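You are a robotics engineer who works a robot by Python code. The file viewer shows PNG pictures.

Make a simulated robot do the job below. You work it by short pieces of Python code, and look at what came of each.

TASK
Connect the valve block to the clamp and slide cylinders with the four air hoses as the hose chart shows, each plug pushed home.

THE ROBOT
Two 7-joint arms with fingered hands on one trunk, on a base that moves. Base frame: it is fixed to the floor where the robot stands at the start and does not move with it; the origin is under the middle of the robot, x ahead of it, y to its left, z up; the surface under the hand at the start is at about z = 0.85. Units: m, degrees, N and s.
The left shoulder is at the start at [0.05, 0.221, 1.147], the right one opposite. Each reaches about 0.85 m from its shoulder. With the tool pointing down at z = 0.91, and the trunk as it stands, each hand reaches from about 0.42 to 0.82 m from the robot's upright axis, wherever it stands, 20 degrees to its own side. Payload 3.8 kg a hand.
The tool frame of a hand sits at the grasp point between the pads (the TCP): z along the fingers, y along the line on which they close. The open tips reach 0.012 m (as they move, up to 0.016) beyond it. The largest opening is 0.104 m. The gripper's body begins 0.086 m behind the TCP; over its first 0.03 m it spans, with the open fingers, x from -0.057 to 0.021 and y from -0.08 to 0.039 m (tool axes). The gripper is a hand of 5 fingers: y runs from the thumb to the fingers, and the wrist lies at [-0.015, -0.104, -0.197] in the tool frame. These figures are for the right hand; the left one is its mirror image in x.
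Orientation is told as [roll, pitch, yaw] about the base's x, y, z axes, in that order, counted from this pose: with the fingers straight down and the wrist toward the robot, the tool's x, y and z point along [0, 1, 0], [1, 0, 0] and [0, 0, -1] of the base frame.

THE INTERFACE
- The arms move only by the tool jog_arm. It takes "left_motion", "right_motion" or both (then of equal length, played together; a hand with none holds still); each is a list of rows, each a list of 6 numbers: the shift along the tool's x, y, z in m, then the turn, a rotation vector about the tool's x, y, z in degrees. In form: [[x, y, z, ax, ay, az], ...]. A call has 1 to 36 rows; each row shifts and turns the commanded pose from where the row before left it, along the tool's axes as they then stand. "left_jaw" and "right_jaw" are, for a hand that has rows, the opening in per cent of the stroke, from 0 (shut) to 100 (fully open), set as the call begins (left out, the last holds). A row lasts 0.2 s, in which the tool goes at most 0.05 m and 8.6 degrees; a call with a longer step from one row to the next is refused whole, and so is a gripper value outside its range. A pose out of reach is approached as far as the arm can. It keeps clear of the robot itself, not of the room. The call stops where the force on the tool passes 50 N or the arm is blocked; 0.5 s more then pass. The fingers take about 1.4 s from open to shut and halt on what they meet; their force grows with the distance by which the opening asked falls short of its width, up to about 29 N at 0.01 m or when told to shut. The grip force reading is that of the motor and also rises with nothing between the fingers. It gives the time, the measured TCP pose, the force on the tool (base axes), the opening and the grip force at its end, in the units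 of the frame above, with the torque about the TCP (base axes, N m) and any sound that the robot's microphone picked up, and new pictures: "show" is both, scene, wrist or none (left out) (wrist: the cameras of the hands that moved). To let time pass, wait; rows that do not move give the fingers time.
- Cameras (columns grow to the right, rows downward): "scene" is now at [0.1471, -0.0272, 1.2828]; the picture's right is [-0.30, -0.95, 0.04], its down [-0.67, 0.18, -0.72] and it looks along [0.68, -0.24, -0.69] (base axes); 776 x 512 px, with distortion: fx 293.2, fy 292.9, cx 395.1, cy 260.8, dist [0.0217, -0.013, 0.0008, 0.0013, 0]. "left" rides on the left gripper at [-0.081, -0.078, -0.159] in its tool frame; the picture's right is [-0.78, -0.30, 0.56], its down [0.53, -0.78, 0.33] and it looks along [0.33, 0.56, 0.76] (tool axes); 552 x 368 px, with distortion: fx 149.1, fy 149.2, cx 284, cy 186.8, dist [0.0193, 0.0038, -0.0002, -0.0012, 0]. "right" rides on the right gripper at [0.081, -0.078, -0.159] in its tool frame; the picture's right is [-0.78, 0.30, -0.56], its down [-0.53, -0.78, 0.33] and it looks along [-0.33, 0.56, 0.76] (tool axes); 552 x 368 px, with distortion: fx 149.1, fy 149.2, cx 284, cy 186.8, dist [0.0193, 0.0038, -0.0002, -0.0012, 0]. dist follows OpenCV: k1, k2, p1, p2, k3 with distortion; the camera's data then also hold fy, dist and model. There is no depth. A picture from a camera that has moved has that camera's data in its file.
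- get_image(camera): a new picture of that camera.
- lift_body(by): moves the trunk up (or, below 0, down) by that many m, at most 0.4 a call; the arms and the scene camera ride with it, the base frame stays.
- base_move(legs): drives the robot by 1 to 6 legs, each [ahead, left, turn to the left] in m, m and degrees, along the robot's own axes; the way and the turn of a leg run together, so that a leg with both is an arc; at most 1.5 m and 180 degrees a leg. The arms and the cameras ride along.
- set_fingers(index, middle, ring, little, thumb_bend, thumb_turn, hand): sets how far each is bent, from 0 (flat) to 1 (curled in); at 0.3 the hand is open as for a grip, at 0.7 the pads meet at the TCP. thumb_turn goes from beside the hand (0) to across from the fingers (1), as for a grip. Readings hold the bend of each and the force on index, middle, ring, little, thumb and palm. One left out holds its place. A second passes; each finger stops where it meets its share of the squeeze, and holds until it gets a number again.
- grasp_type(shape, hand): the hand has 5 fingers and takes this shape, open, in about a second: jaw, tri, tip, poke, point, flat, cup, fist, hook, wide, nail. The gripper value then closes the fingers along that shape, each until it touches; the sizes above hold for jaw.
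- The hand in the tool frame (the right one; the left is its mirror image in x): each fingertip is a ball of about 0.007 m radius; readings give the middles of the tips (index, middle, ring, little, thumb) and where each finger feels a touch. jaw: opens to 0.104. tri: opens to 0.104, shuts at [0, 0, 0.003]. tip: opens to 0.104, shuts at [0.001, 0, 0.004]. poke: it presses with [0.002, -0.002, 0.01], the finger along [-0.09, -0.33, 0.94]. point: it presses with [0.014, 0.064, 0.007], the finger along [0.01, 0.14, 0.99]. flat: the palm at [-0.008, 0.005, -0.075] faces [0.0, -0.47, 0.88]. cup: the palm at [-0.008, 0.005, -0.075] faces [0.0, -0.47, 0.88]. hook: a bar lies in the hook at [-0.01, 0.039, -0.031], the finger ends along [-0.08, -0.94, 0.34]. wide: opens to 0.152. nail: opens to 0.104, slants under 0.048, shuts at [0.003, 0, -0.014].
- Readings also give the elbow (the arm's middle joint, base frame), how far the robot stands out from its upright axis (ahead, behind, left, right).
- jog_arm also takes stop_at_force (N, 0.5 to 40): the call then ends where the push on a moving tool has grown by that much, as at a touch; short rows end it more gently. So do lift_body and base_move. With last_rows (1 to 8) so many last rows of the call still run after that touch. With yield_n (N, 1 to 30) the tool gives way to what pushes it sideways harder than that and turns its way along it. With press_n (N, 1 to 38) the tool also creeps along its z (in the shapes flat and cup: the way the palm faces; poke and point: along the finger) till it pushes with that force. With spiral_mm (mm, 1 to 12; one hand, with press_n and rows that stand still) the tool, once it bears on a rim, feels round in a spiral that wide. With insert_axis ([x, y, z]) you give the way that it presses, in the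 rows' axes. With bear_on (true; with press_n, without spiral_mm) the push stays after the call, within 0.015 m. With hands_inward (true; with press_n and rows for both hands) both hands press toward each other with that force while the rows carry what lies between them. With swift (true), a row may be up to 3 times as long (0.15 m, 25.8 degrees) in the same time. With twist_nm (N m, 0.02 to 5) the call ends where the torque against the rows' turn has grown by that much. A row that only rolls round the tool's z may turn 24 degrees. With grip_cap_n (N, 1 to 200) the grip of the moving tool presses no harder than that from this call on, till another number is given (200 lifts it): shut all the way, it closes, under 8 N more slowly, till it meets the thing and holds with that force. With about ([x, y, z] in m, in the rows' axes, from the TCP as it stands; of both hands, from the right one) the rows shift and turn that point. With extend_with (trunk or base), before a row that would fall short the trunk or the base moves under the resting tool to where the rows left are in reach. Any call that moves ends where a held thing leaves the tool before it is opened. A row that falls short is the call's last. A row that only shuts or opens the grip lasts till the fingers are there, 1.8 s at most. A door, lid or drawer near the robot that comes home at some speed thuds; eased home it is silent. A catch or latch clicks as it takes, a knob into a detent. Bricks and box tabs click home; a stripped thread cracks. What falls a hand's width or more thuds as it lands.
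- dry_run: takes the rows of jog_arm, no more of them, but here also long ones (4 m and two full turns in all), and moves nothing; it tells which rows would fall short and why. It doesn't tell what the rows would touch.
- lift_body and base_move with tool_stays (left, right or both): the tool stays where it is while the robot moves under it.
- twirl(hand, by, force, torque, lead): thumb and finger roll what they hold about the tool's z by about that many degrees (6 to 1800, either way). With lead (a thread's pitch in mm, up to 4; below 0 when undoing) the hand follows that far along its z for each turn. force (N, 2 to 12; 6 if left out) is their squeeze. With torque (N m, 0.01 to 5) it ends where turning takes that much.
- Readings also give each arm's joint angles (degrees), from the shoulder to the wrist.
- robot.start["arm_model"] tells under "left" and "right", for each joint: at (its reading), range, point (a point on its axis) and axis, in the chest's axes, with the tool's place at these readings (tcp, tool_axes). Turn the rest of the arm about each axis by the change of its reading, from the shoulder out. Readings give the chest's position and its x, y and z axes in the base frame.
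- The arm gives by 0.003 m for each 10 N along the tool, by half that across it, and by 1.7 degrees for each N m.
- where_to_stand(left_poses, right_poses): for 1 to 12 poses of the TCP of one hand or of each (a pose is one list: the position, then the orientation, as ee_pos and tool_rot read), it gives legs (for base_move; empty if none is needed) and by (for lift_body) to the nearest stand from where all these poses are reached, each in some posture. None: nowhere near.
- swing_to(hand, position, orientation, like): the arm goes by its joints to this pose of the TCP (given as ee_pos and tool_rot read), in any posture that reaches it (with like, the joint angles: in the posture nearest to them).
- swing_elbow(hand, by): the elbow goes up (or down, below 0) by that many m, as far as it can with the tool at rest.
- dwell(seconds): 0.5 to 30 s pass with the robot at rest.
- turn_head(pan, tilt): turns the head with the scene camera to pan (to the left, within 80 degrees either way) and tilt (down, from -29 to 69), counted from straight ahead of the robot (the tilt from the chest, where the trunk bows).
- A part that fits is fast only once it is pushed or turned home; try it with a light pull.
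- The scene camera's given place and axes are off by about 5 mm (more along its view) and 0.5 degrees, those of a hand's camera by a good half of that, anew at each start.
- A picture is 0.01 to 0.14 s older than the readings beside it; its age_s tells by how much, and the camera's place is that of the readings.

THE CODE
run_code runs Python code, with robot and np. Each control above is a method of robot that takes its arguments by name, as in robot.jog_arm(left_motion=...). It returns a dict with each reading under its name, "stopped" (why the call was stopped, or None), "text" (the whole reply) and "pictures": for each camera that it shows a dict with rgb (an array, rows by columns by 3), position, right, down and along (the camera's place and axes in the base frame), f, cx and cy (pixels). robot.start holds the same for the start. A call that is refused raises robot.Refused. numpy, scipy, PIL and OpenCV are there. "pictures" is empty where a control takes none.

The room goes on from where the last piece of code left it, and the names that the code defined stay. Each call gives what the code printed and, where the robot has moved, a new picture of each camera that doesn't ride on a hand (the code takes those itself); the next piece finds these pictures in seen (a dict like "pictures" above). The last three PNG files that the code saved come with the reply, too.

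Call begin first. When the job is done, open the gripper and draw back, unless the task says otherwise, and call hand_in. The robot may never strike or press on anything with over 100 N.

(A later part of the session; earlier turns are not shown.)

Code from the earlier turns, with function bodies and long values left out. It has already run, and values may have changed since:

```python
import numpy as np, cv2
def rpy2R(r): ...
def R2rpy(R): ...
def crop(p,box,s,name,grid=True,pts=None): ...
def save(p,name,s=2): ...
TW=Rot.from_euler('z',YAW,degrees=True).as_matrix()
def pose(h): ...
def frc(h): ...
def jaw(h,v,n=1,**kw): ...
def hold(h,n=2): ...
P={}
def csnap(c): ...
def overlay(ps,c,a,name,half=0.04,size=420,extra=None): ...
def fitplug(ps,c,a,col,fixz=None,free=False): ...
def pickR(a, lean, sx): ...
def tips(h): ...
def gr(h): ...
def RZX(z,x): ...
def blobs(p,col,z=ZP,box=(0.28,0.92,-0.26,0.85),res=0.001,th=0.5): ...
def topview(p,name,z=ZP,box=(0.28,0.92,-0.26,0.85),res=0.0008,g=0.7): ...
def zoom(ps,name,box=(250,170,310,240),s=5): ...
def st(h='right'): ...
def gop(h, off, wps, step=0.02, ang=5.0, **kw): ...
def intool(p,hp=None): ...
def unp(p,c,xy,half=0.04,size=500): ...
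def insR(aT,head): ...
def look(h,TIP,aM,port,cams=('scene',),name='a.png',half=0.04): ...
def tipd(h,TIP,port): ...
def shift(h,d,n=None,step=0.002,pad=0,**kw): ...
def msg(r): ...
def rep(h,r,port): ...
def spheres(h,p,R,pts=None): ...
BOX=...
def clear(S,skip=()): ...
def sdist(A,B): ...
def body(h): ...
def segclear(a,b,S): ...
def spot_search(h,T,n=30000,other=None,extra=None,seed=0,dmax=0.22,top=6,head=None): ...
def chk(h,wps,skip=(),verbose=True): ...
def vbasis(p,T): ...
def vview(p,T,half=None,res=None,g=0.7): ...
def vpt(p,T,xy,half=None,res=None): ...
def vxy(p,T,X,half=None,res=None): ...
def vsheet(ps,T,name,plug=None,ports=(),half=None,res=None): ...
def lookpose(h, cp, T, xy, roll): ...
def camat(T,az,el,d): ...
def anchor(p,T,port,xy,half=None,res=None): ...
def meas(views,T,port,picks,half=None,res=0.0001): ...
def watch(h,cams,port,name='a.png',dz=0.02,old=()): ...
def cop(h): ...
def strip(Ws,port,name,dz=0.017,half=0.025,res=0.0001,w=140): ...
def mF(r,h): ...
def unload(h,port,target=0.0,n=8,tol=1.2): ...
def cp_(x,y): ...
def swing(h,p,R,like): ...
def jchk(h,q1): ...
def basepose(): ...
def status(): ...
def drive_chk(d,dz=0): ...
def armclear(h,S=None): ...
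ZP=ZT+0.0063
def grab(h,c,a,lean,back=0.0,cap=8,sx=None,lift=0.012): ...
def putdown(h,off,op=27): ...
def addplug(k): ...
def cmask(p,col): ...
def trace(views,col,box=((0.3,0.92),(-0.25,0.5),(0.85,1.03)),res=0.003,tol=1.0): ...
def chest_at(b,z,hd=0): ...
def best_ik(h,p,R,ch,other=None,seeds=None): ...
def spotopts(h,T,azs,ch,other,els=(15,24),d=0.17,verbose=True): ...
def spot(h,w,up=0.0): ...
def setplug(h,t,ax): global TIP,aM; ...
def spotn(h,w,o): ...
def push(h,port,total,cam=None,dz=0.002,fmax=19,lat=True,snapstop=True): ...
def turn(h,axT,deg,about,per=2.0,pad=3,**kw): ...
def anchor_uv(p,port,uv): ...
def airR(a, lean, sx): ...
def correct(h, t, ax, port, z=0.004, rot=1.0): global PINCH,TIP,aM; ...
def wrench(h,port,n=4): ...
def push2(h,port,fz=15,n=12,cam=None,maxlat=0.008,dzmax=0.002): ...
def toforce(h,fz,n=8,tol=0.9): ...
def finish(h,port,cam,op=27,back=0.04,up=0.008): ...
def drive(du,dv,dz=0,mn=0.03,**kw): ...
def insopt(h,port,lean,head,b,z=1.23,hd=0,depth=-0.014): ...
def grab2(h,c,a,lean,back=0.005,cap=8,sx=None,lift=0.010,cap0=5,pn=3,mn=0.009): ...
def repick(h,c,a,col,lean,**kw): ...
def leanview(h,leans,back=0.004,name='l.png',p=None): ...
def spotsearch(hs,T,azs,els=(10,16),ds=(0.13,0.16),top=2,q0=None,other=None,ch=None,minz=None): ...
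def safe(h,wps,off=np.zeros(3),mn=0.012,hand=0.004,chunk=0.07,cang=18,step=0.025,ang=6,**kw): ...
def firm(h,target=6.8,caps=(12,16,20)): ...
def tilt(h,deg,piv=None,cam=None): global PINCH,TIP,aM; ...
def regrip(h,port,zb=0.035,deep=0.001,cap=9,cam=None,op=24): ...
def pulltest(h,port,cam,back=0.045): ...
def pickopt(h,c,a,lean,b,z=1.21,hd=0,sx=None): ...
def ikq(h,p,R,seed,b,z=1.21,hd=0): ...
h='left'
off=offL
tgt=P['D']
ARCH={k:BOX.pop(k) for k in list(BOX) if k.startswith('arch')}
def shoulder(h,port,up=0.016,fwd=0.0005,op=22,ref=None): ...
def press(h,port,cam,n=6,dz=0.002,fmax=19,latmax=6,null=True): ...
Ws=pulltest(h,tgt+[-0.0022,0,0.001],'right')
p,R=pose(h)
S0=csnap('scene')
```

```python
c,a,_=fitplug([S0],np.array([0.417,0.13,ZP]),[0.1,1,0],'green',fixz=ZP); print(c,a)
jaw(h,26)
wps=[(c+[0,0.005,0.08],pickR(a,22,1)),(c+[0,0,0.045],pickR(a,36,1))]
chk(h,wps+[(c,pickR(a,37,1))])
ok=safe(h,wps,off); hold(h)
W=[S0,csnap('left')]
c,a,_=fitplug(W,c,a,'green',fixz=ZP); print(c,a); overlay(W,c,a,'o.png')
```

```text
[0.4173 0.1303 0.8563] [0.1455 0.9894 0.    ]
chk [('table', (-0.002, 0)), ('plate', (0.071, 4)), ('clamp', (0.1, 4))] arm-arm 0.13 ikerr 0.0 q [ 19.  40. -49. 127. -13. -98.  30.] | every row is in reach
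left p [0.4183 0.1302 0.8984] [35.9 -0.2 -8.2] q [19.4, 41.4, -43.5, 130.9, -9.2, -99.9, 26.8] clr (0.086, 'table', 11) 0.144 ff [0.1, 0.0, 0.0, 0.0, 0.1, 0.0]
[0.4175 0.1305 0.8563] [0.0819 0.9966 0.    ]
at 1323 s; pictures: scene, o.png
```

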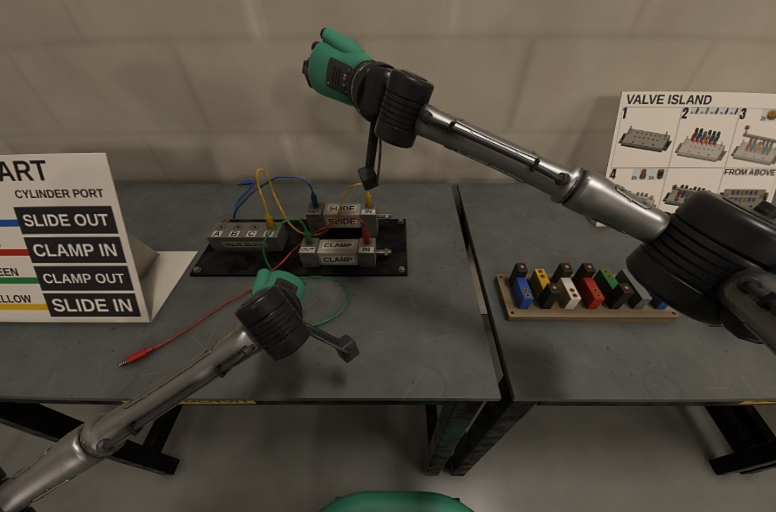

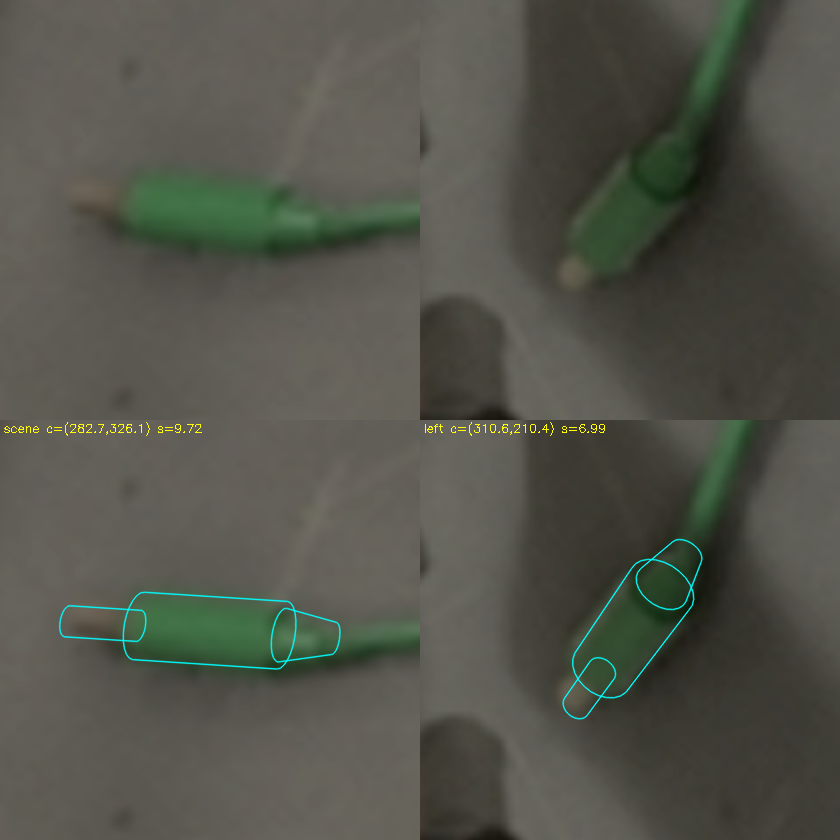

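```python
a=np.array([0.12,0.993,0]); a/=np.linalg.norm(a)
G=grab2(h,c,a,37,back=0.006,cap=8,cap0=8,mn=0.009)
if G is not None:
    Ws=firm(h); leanview(h,(26,32,38,44),back=0.006)
```

```text
left p [0.4171 0.1245 0.8818] [37.4  0.  -7.1] q [19.3, 39.5, -46.3, 128.0, -12.9, -99.9, 28.0] clr (0.069, 'table', 11) 0.145 ff [0.0, 0.0, 0.0, 0.0, 0.0, 0.1]
err [ 0.  -0.7 -9.8]
touch z [0.8578 0.8585] True [0.6, 0.1, 0.0, 0.0, 0.8, 0.1]
1327.3 None 0.027 0.0 [2.0, 0.0, 0.0, 0.0, 1.4, 0.1] [[-0.0068, 0.0167, -0.0055], None, None, None, [-0.0083, -0.0161, -0.0078]]
[0.8578 0.8585] [-0.6636  0.5382  3.8   ]
1329.4 None 0.0082 8.1 [8.9, 0.1, 0.0, 0.0, 6.1, 0.1] [[-0.0032, 0.0051, -0.0089], None, None, None, [-0.0019, -0.0083, -0.0123]]
[0.8569 0.859 ] [0.5175 0.3036 3.9   ]
1330.6 None 0.0081 3.3 [3.6, 0.1, 0.0, 0.1, 3.5, 0.1] [[-0.0031, 0.0048, -0.0121], None, None, None, [-0.0024, -0.0086, -0.0139]]
1331.5 None 0.0081 3.7 [3.5, 0.1, 0.0, 0.0, 3.6, 0.1] [[-0.0027, 0.0047, -0.0121], None, None, None, [-0.0024, -0.0076, -0.0145]]
12 1332.1 None 0.0082 5.0 [5.1, 0.0, 0.0, 0.0, 5.1, 0.0] [[-0.0025, 0.0048, -0.0108], None, None, None, [-0.003, -0.0079, -0.0129]]
16 1332.6 None 0.0079 7.3 [6.1, 0.0, 0.0, 0.0, 6.0, 0.0] [[-0.0022, 0.0045, -0.011], None, None, None, [-0.0038, -0.0078, -0.0115]]
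20 1333.1 None 0.0071 8.9 [8.1, 0.0, 0.0, 0.0, 8.0, 0.0] [[-0.0012, 0.0037, -0.0097], None, None, None, [-0.0022, -0.0072, -0.0115]]
at 1333 s; pictures: scene, g.png, l.png
```

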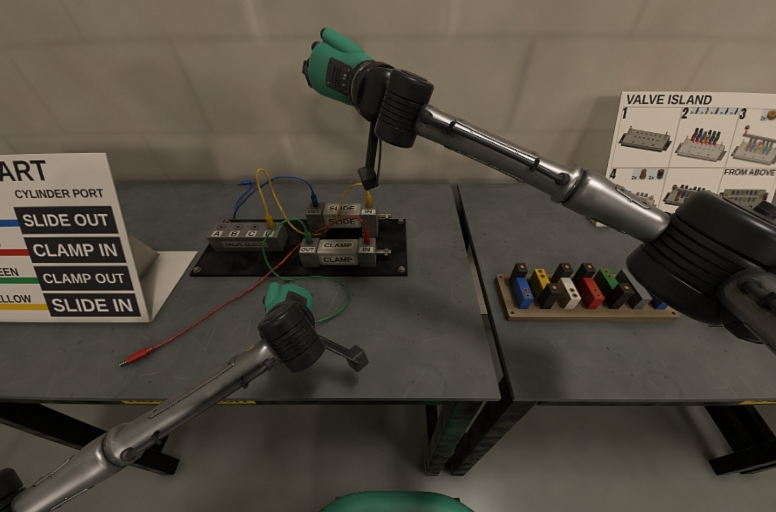

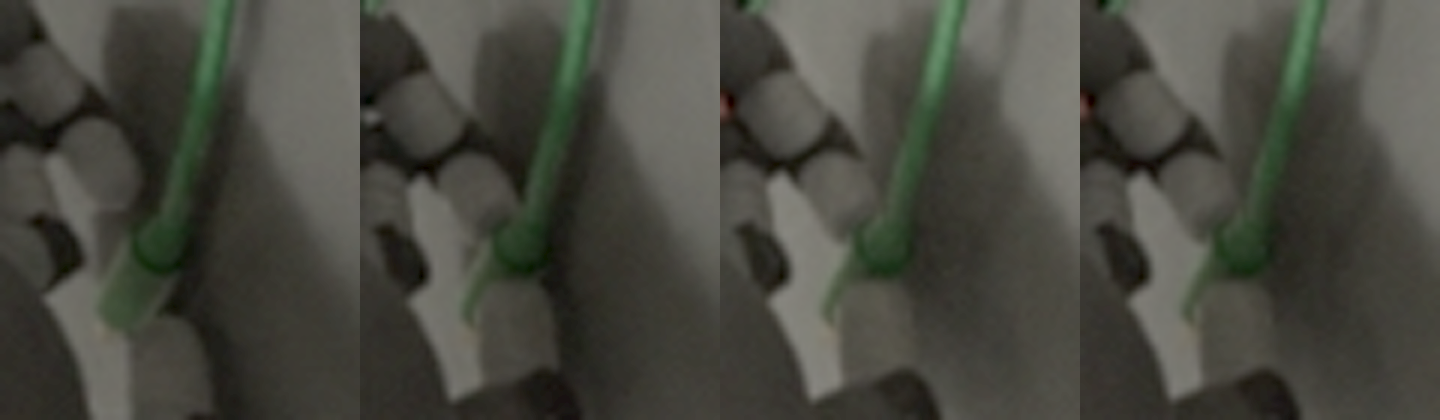

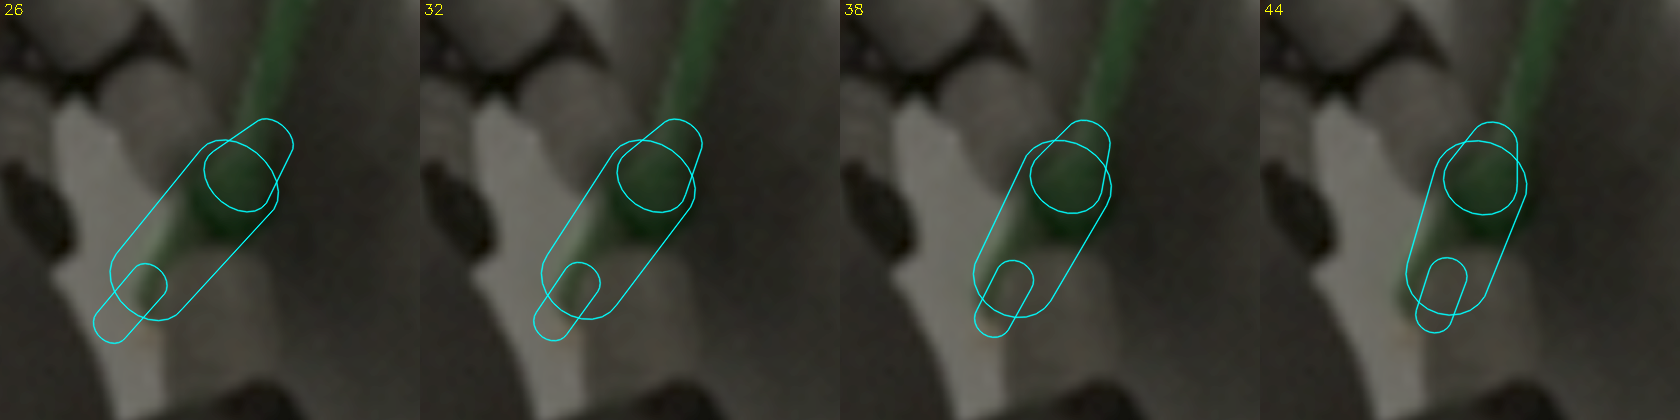

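```python
jaw(h,0,1,grip_cap_n=16)
tgt=P['C']; T=tgt+[0,0,0.02]
l=np.radians(33); aM=np.array([np.cos(l),0,np.sin(l)]); PINCH=off+[-0.0017,0,0.003]; TIP=np.array([0.0243,-0.001,0.007])
a1=np.array([0.1,0.85,-0.5]); a1/=np.linalg.norm(a1)
RD=insR(aM,-36); pe=tgt+[0,0,0.014]+RD@(PINCH-TIP)
wps=[([0.43,0.15,0.94],airR(a1,35,1)),([0.49,0.21,1.06],insR(aM,-70)),([0.61,0.255,1.05],insR(aM,-42)),(pe+[-0.004,0.003,0.035],RD),(pe,RD)]
ok=safe(h,wps,PINCH,chunk=0.1,cang=25,step=0.03,ang=7); st(h); hold(h,1)
W=watch(h,['left'],tgt,dz=0.022); save(W[0],'l.png',2); crop(csnap('scene'),(150,120,450,340),4,'s.png')
```

```text
left p [0.6474 0.238  0.9507] [-57.   -0.2  54.1] q [18.8, 15.2, 6.4, 96.5, 11.7, -47.6, 71.0] clr (0.04, 'valve', 11) 0.19 ff [6.5, 0.0, 0.0, 0.2, 6.4, 0.0]
1345.1 None 0.0066 7.3 [6.5, 0.0, 0.0, 0.2, 6.4, 0.0] [[-0.0009, 0.0037, -0.0092], None, None, None, [-0.0009, -0.0079, -0.0108]]
model tip-port [-0.8 -2.2 12.4] axis [ 0.002   0.0028 -1.    ]
at 1345 s; pictures: scene, a.png, l.png, s.png
```

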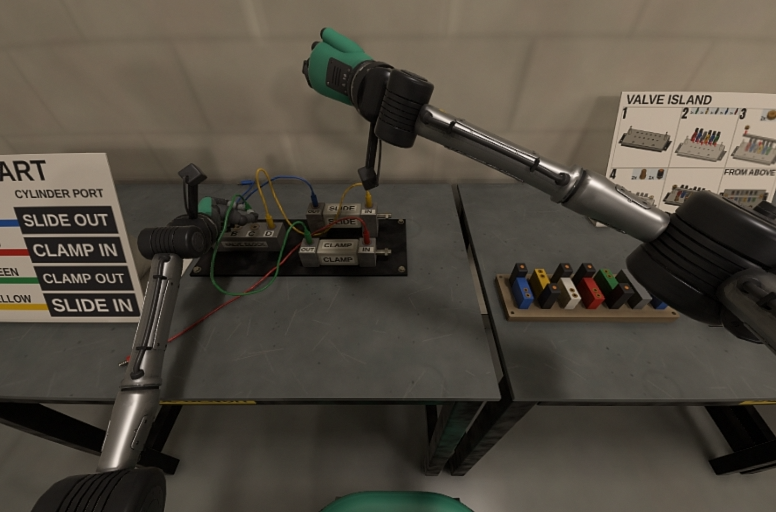

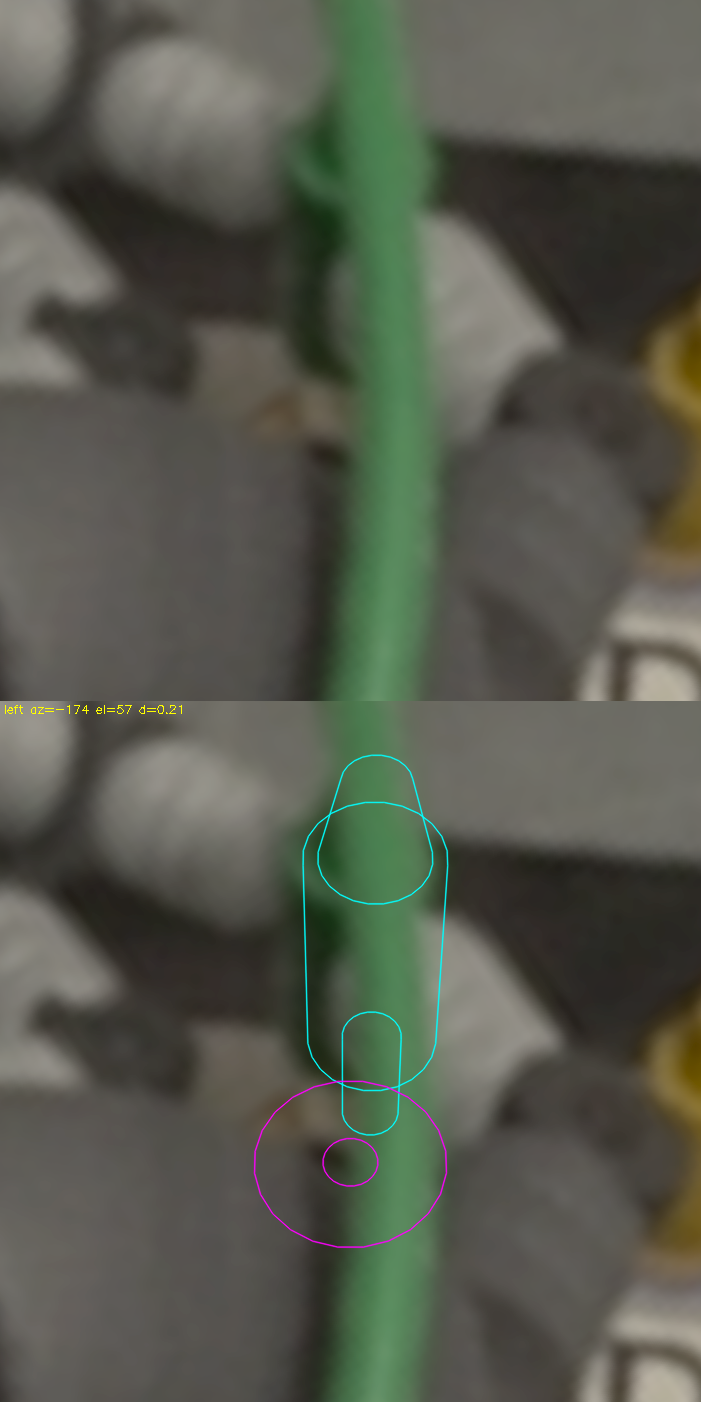

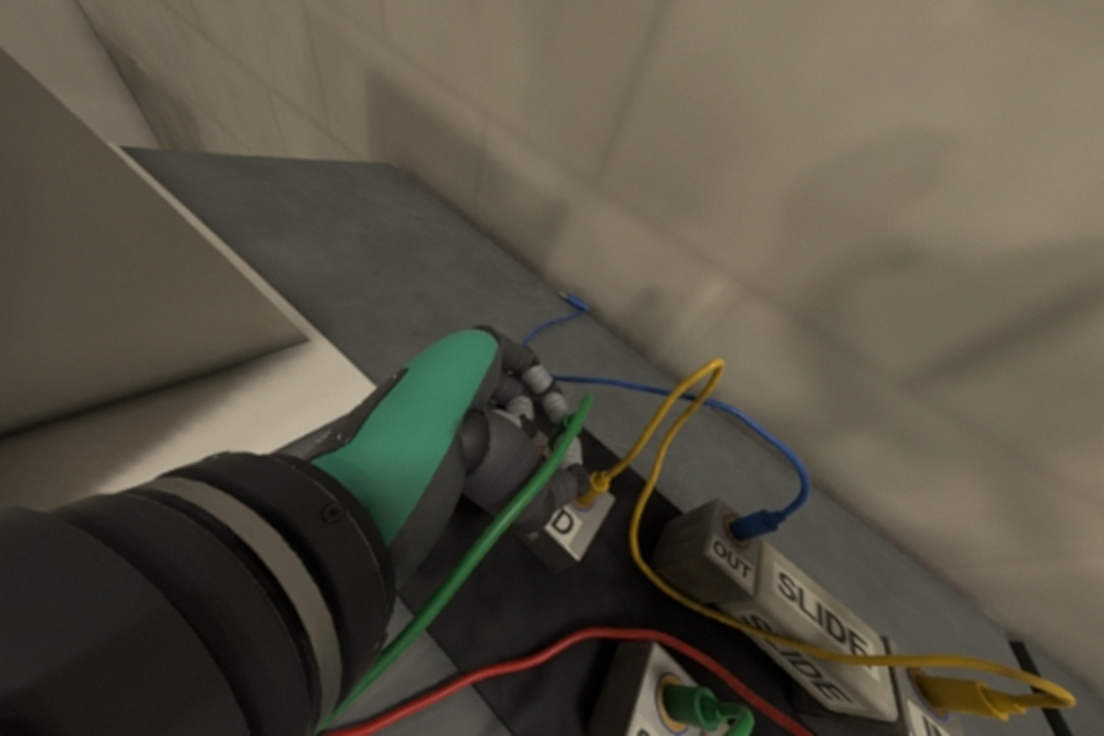

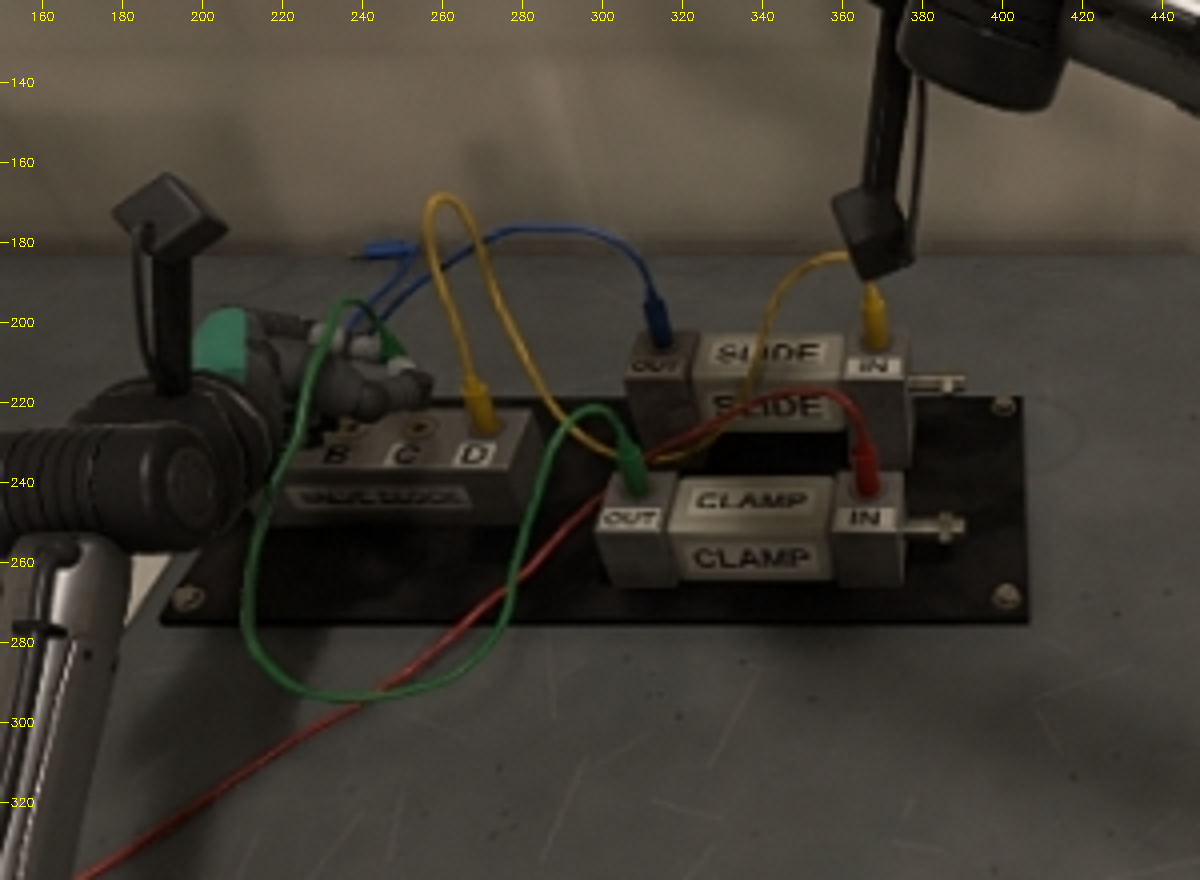

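```python
print(BOX.keys(), ARCH)
status()
```

```text
dict_keys(['table', 'wall', 'plate', 'valve', 'clamp', 'slide', 'rod1', 'rod2', 'other', 'sign2', 'foot', 'plugCI', 'plugCO', 'plugSO', 'plugSI', 'plugD']) {'archB': ([0.68, 0.1, 0.95], [0.72, 0.24, 1.025]), 'archG': ([0.56, 0.1, 0.92], [0.61, 0.17, 0.975]), 'archR': ([0.585, -0.025, 0.92], [0.62, 0.05, 0.965]), 'archY': ([0.62, -0.03, 0.95], [0.7, 0.12, 1.01]), 'archY2': ([0.62, 0.15, 0.95], [0.68, 0.21, 1.09])}
base (array([ 0.0027, -0.0759]), -0.7000000000000028) chest [-0.0009 -0.0762  1.2087] [-0.281, 0.176]
left [0.6535 0.2347 0.941 ] [-57.  -0.  54.] [18.8, 15.2, 6.4, 96.6, 11.6, -47.7, 71.0] [('plugD', (0.009, 2)), ('valve', (0.015, 7)), ('plate', (0.061, 7))]
right [0.6856 0.0026 1.1929] [-80. -17.  83.] [79.9, 17.6, -70.5, 86.5, 1.2, -34.4, -1.8] [('other', (0.159, 20)), ('plugCI', (0.169, 15)), ('clamp', (0.198, 15))]
arm-arm 0.19
at 1345 s; pictures: none, as the robot has not moved
```

```python
BOX.update(ARCH)
for az,el,d in [(-127,19,0.235),(-120,19,0.235),(-115,19,0.25),(-110,22,0.25)]:
    w=lookpose('right',camat(T,az,el,d),T,(-0.7,-0.9),-25)
    print(az,el,d,w[0],np.round(R2rpy(w[1])))
    chk('right',[(w[0]+[0,0,0.05],w[1]),w])
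for k in ARCH: BOX.pop(k)
```

```text
-127 19 0.235 [0.6908 0.1018 1.0729] [-80. -17.  83.]
chk [('archY2', (-0.007, 4)), ('archB', (0.035, 0)), ('archY', (0.04, 3))] arm-arm 0.074 ikerr 0.0 q [ 67.  -3. -69.  64. -30. -28.  12.] | every row is in reach
-120 19 0.235 [0.7074 0.1081 1.0729] [-80. -17.  90.]
chk [('archY2', (-0.009, 4)), ('archB', (0.033, 2)), ('archR', (0.037, 15))] arm-arm 0.088 ikerr 0.0 q [ 65.  -5. -63.  57. -26. -14.   3.] | every row is in reach
-115 19 0.25 [0.7127 0.1009 1.0778] [-80. -17.  95.]
chk [('archY2', (0.001, 4)), ('archR', (0.03, 15)), ('archB', (0.04, 0))] arm-arm 0.103 ikerr 0.0 q [ 68.  -2. -64.  57. -14.  -7.  -4.] | every row is in reach
-110 22 0.25 [0.7274 0.1148 1.0828] [-78. -14. 100.]
chk [('archY2', (-0.002, 4)), ('archR', (0.027, 15)), ('archY', (0.031, 15))] arm-arm 0.108 ikerr 0.0 q [ 78.  -4. -76.  45.   3.   1.  -8.] | every row is in reach
at 1345 s; pictures: scene
```

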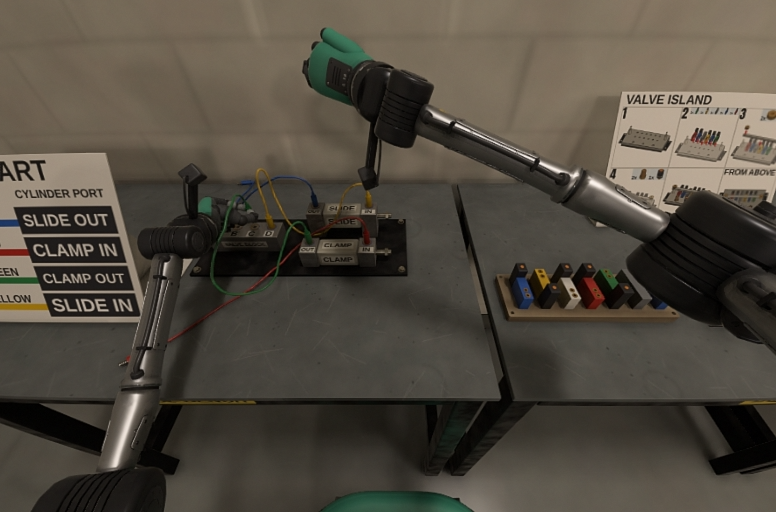

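```python
BOX.update(ARCH)
for az,el,d,xy in [(-127,19,0.265,(-0.7,-0.9)),(-120,19,0.265,(-0.7,-0.9)),(-127,19,0.235,(-1.0,-0.9)),(-120,19,0.235,(-1.0,-0.9)),(-120,19,0.225,(-1.1,-0.9))]:
    w=lookpose('right',camat(T,az,el,d),T,xy,-25)
    print(az,el,d,xy,w[0],np.round(R2rpy(w[1])))
    chk('right',[(w[0]+[0,0,0.05],w[1]),w])
for k in ARCH: BOX.pop(k)
```

```text
-127 19 0.265 (-0.7, -0.9) [0.6737 0.0791 1.0827] [-80. -17.  83.]
chk [('archY2', (0.017, 4)), ('archB', (0.049, 0)), ('archY', (0.05, 3))] arm-arm 0.086 ikerr 0.0 q [ 66.   4. -71.  74. -25. -32.   9.] | every row is in reach
-120 19 0.265 (-0.7, -0.9) [0.6932 0.0835 1.0827] [-80. -17.  90.]
chk [('archY2', (0.016, 4)), ('archB', (0.047, 0)), ('archY', (0.05, 3))] arm-arm 0.1 ikerr 0.0 q [ 66.   3. -66.  68. -20. -19.   3.] | every row is in reach
-127 19 0.235 (-1.0, -0.9) [0.6827 0.1024 1.09  ] [-84. -24.  88.]
chk [('archY2', (0.008, 4)), ('archG', (0.043, 15)), ('archB', (0.049, 2))] arm-arm 0.077 ikerr 0.0 q [ 58.  -4. -58.  66. -48. -20.  19.] | every row is in reach
-120 19 0.235 (-1.0, -0.9) [0.6993 0.1077 1.09  ] [-84. -24.  95.]
chk [('archY2', (0.008, 4)), ('archR', (0.036, 15)), ('archG', (0.04, 15))] arm-arm 0.091 ikerr 0.0 q [ 56.  -8. -48.  59. -34.  -4.  -1.] | every row is in reach
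-120 19 0.225 (-1.1, -0.9) [0.7015 0.1153 1.0916] [-85. -26.  97.]
chk [('archY2', (0.007, 1)), ('archR', (0.03, 15)), ('archG', (0.03, 15))] arm-arm 0.088 ikerr 0.0 q [ 54. -12. -41.  56. -36.   1.  -5.] | every row is in reach
at 1345 s; pictures: scene
```

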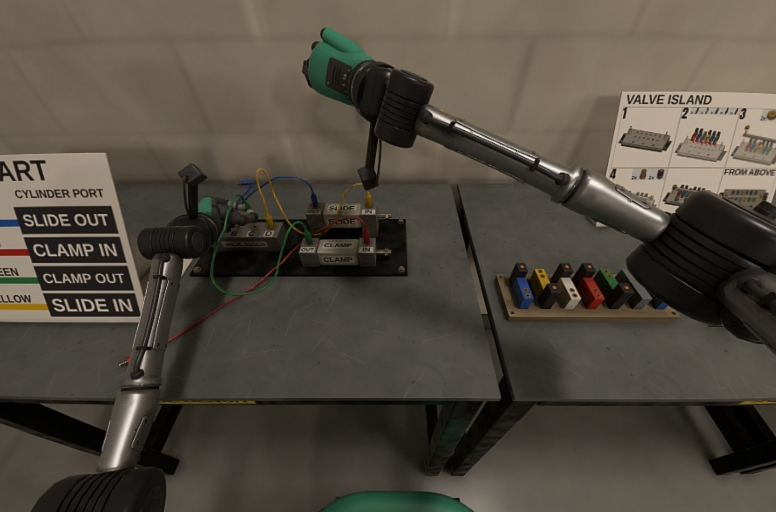

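```python
w=lookpose('right',camat(T,-125,19,0.245),T,(-1.0,-0.9),-25)
spot('right',w,up=0.05)
W=watch(h,['right','left'],tgt)
save(W[0],'b.png',2)
```

```text
right p [0.6809 0.0967 1.0934] [-83.3 -24.4  89.7] q [58.9, -1.3, -59.6, 68.6, -44.1, -18.5, 19.2] clr (0.086, 'plugCO', 15) 0.084 ff [0.1, 0.0, 0.0, 0.0, 0.0, 0.1]
model tip-port [-0.5 -1.9 13.3] axis [ 0.002   0.0028 -1.    ]
at 1349 s; pictures: scene, a.png, b.png
```

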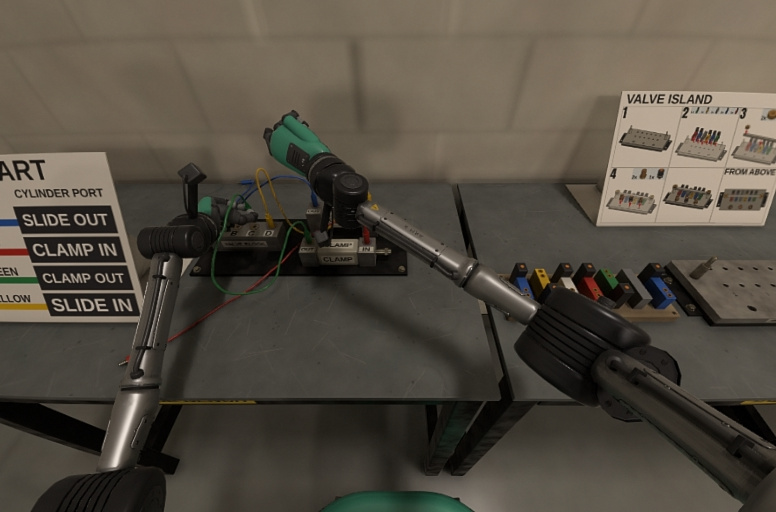

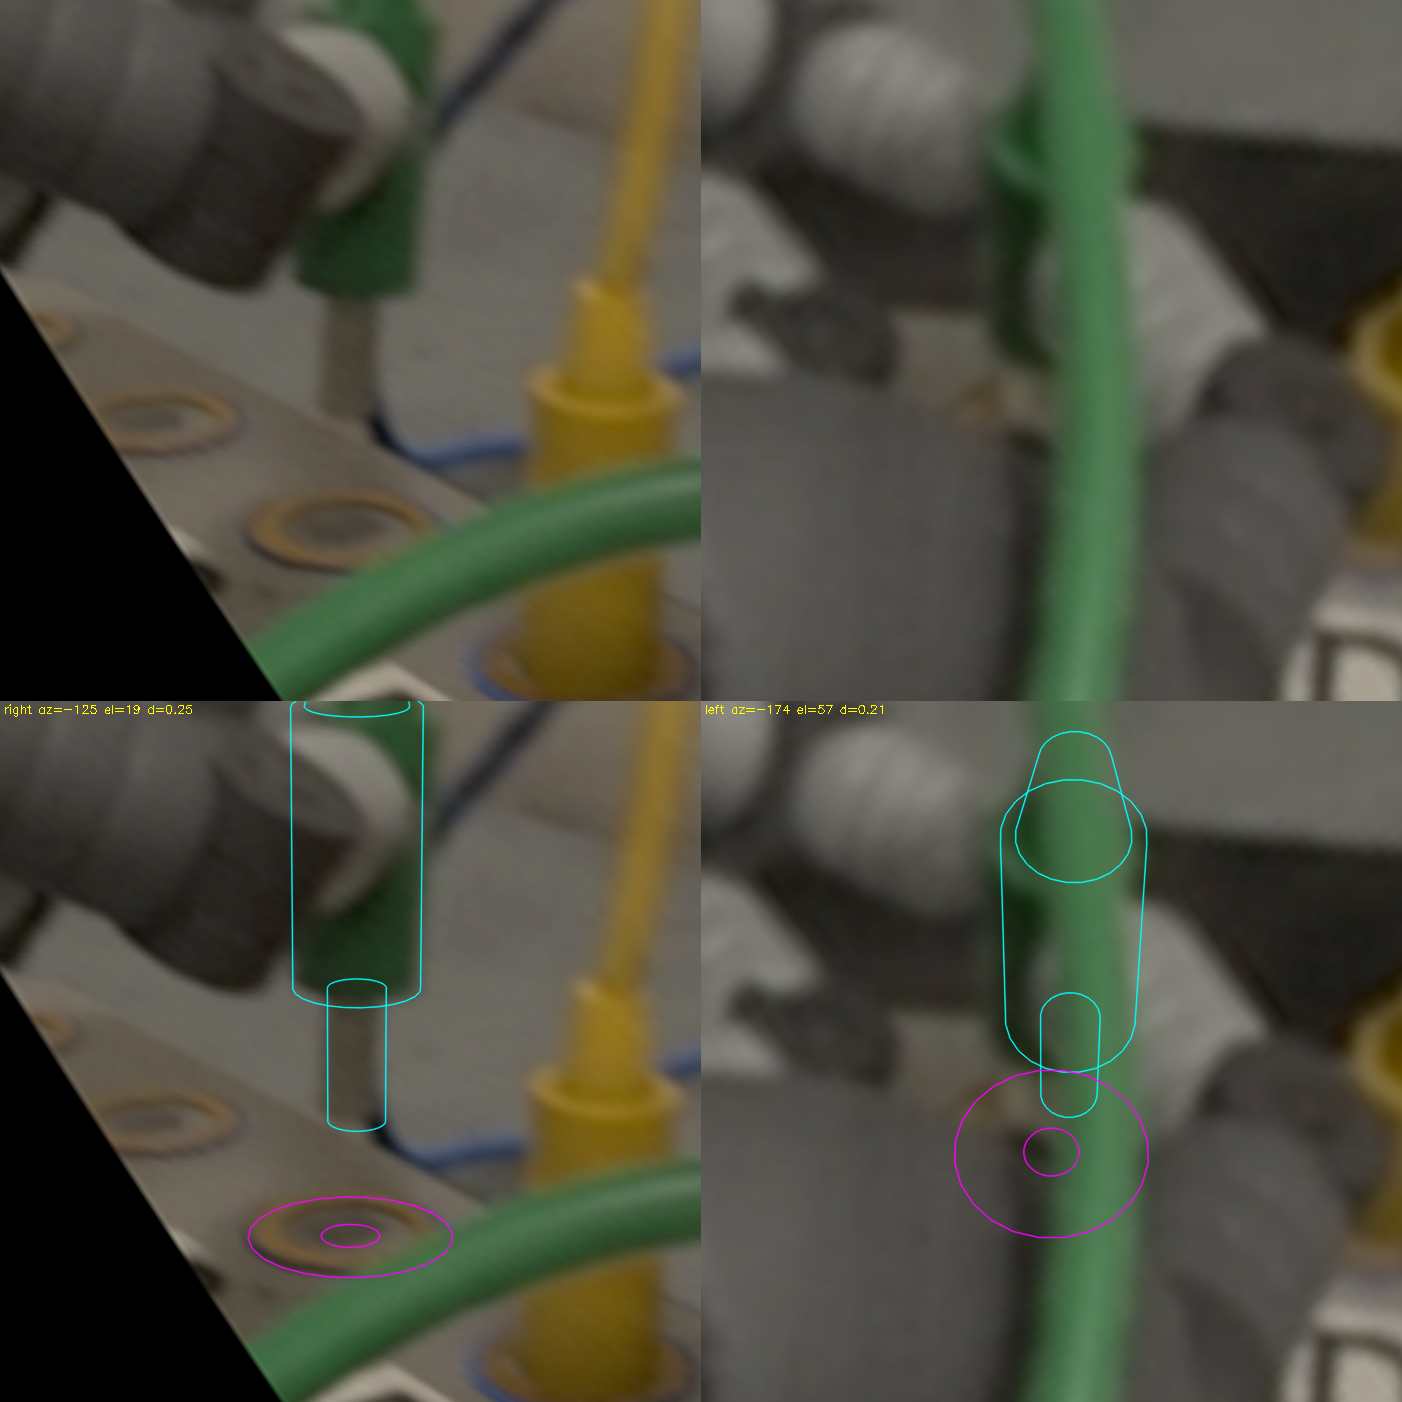

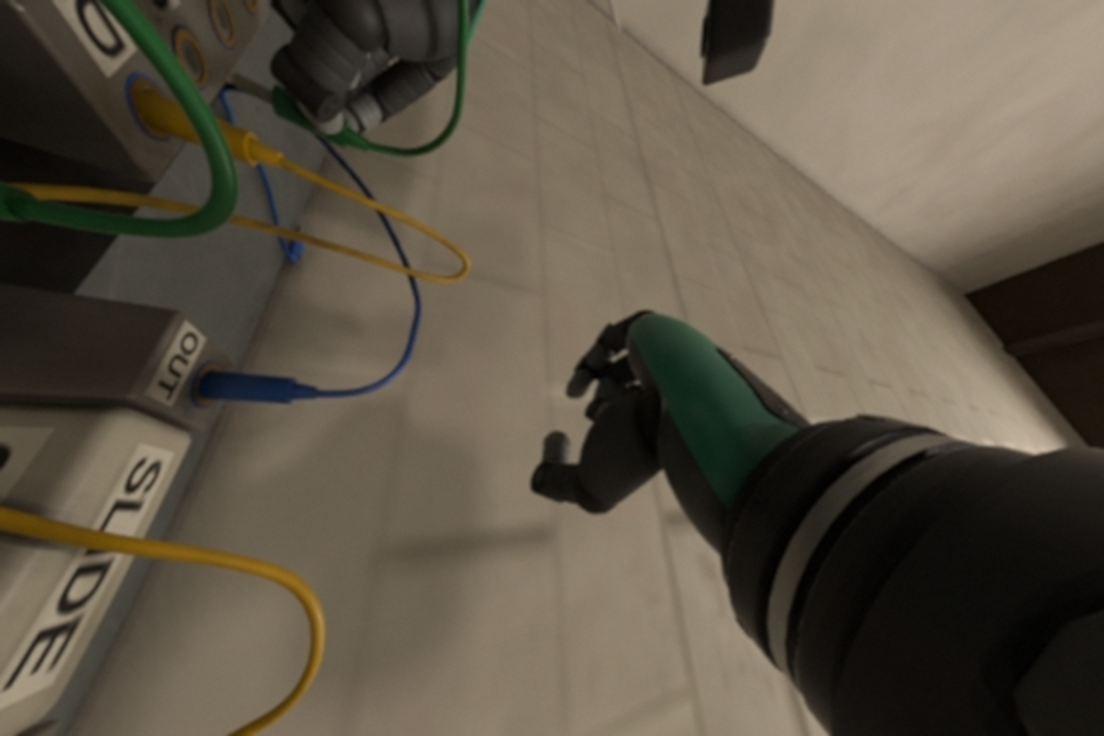

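```python
ax=np.array([-0.07,0.017,-1]); ax/=np.linalg.norm(ax)
correct(h,tgt+[-0.00055,-0.0015,0.0128],ax,tgt,z=0.004)
W=watch(h,['right','left'],tgt)
BOX.update(ARCH)
for az,el,d,xy,ro in [(-150,17,0.245,(-0.9,-0.8),-25),(-155,17,0.25,(-0.7,-0.9),-25),(-72,20,0.26,(-0.9,-0.8),-25),(-105,20,0.26,(-0.9,-0.8),-25)]:
    w=lookpose('right',camat(T,az,el,d),T,xy,ro)
    print(az,el,d,xy,w[0],np.round(R2rpy(w[1])))
    chk('right',[w])
for k in ARCH: BOX.pop(k)
```

```text
TIP [ 0.0248 -0.0007  0.0071] aM [ 0.8726 -0.0307  0.4874] lean 29.2
model tip-port [-0.   0.9  2.3] axis [-0.0004 -0.0031 -1.    ]
-150 17 0.245 (-0.9, -0.8) [0.6162 0.1028 1.0863] [-84. -23.  68.]
chk [('archY2', (0.006, 4)), ('archY', (0.05, 3)), ('archB', (0.061, 0))] arm-arm 0.038 ikerr 0.0 q [ 51. -12. -63.  73. -54. -52.  11.] | every row is in reach
-155 17 0.25 (-0.7, -0.9) [0.603  0.0896 1.0742] [-81. -18.  55.]
chk [('archY2', (0.002, 4)), ('archY', (0.048, 3)), ('archB', (0.056, 0))] arm-arm 0.033 ikerr 0.0 q [ 52. -17. -64.  70. -52. -65.   6.] | every row is in reach
-72 20 0.26 (-0.9, -0.8) [0.7776 0.1758 1.0962] [-82. -21. 145.]
chk [('archY', (-0.028, 15)), ('archY2', (0.009, 1)), ('archR', (0.009, 15))] arm-arm 0.11 ikerr 0.0874 q [ 82. -19. -45.  11. -42.  48.  12.] | right hand would fall short: row 2, 3 (row 2: the arm is stretched; short by 0.027 m and 12.0 degrees; no clear posture reaches the last pose from here; it does with the base 0.2 m ahead and 0.0 to the left and the trunk moved by -0.15; with extend_with the ro
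-105 20 0.26 (-0.9, -0.8) [0.7214 0.1155 1.0962] [-82. -21. 112.]
chk [('archY2', (0.013, 4)), ('archY', (0.014, 15)), ('archR', (0.016, 15))] arm-arm 0.116 ikerr 0.0 q [ 70.  -9. -51.  38. -39.  24.  14.] | every row is in reach
at 1351 s; pictures: scene, a.png
```

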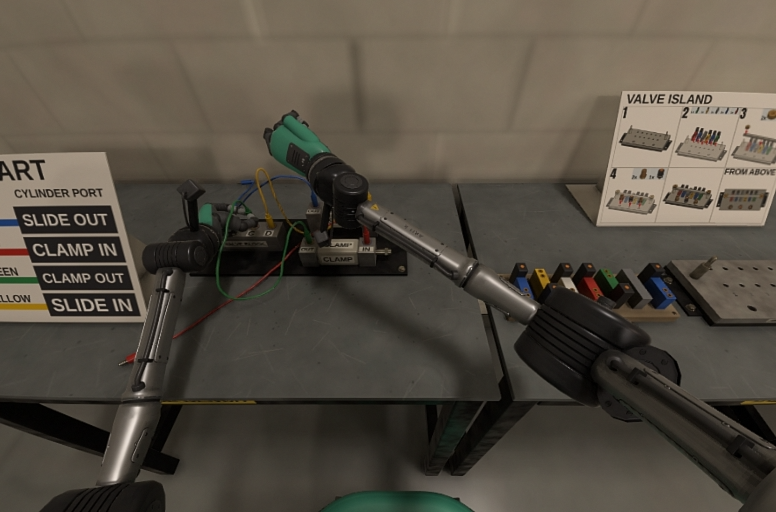

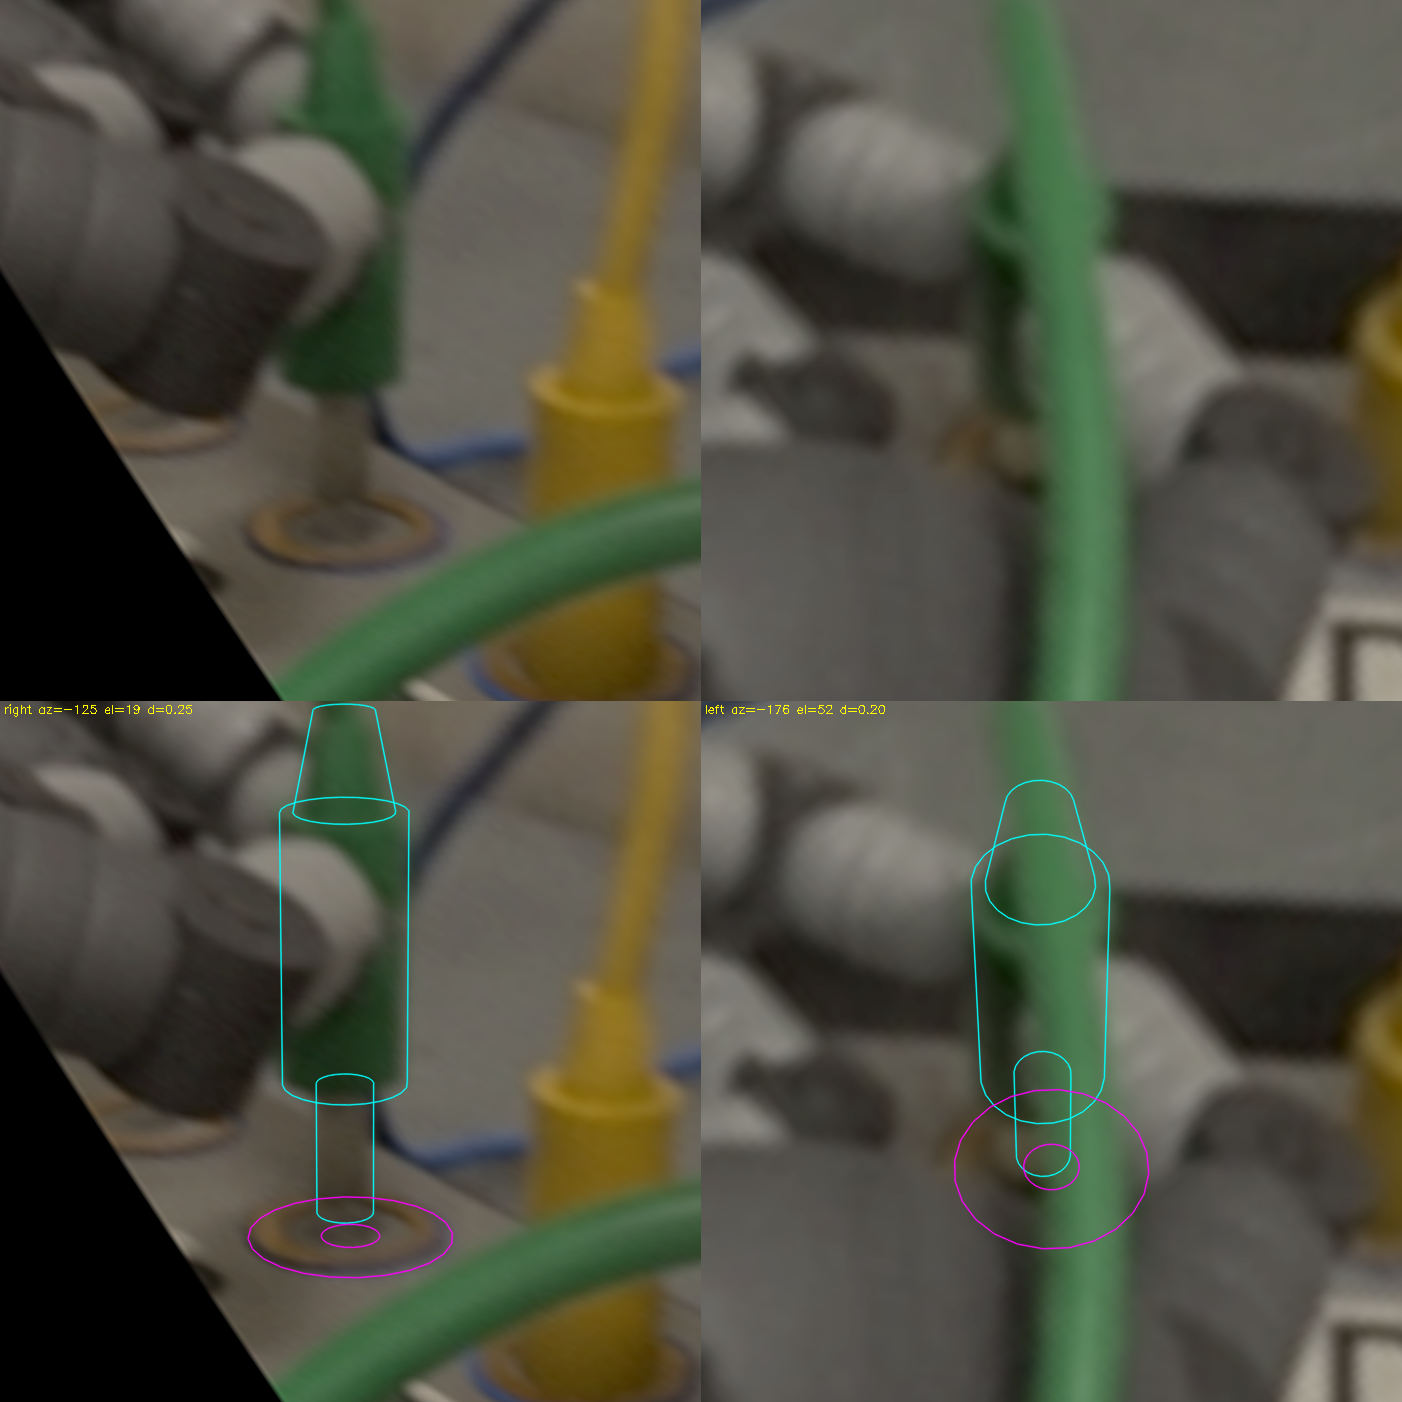

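```python
shift(h,[0.0007,0.0005,0],pad=1); W0=csnap('right')
r=shift(h,[0,0,-0.005],step=0.001,pad=2,stop_at_force=3); rep(h,r,tgt); W1=csnap('right')
strip([W0,W1],tgt,'b.png')
W=watch(h,['right','left'],tgt)
```

```text
1354.0 tip [ 0.6  1.7 -1.5] F [-0.2 -0.2 -0.1] open 0.007 ff [7.5, 0.0, 0.0, 0.3, 7.8, 0.0] 
model tip-port [ 0.6  1.7 -1.5] axis [-0.0008 -0.0007 -1.    ]
at 1354 s; pictures: scene, b.png, a.png
```

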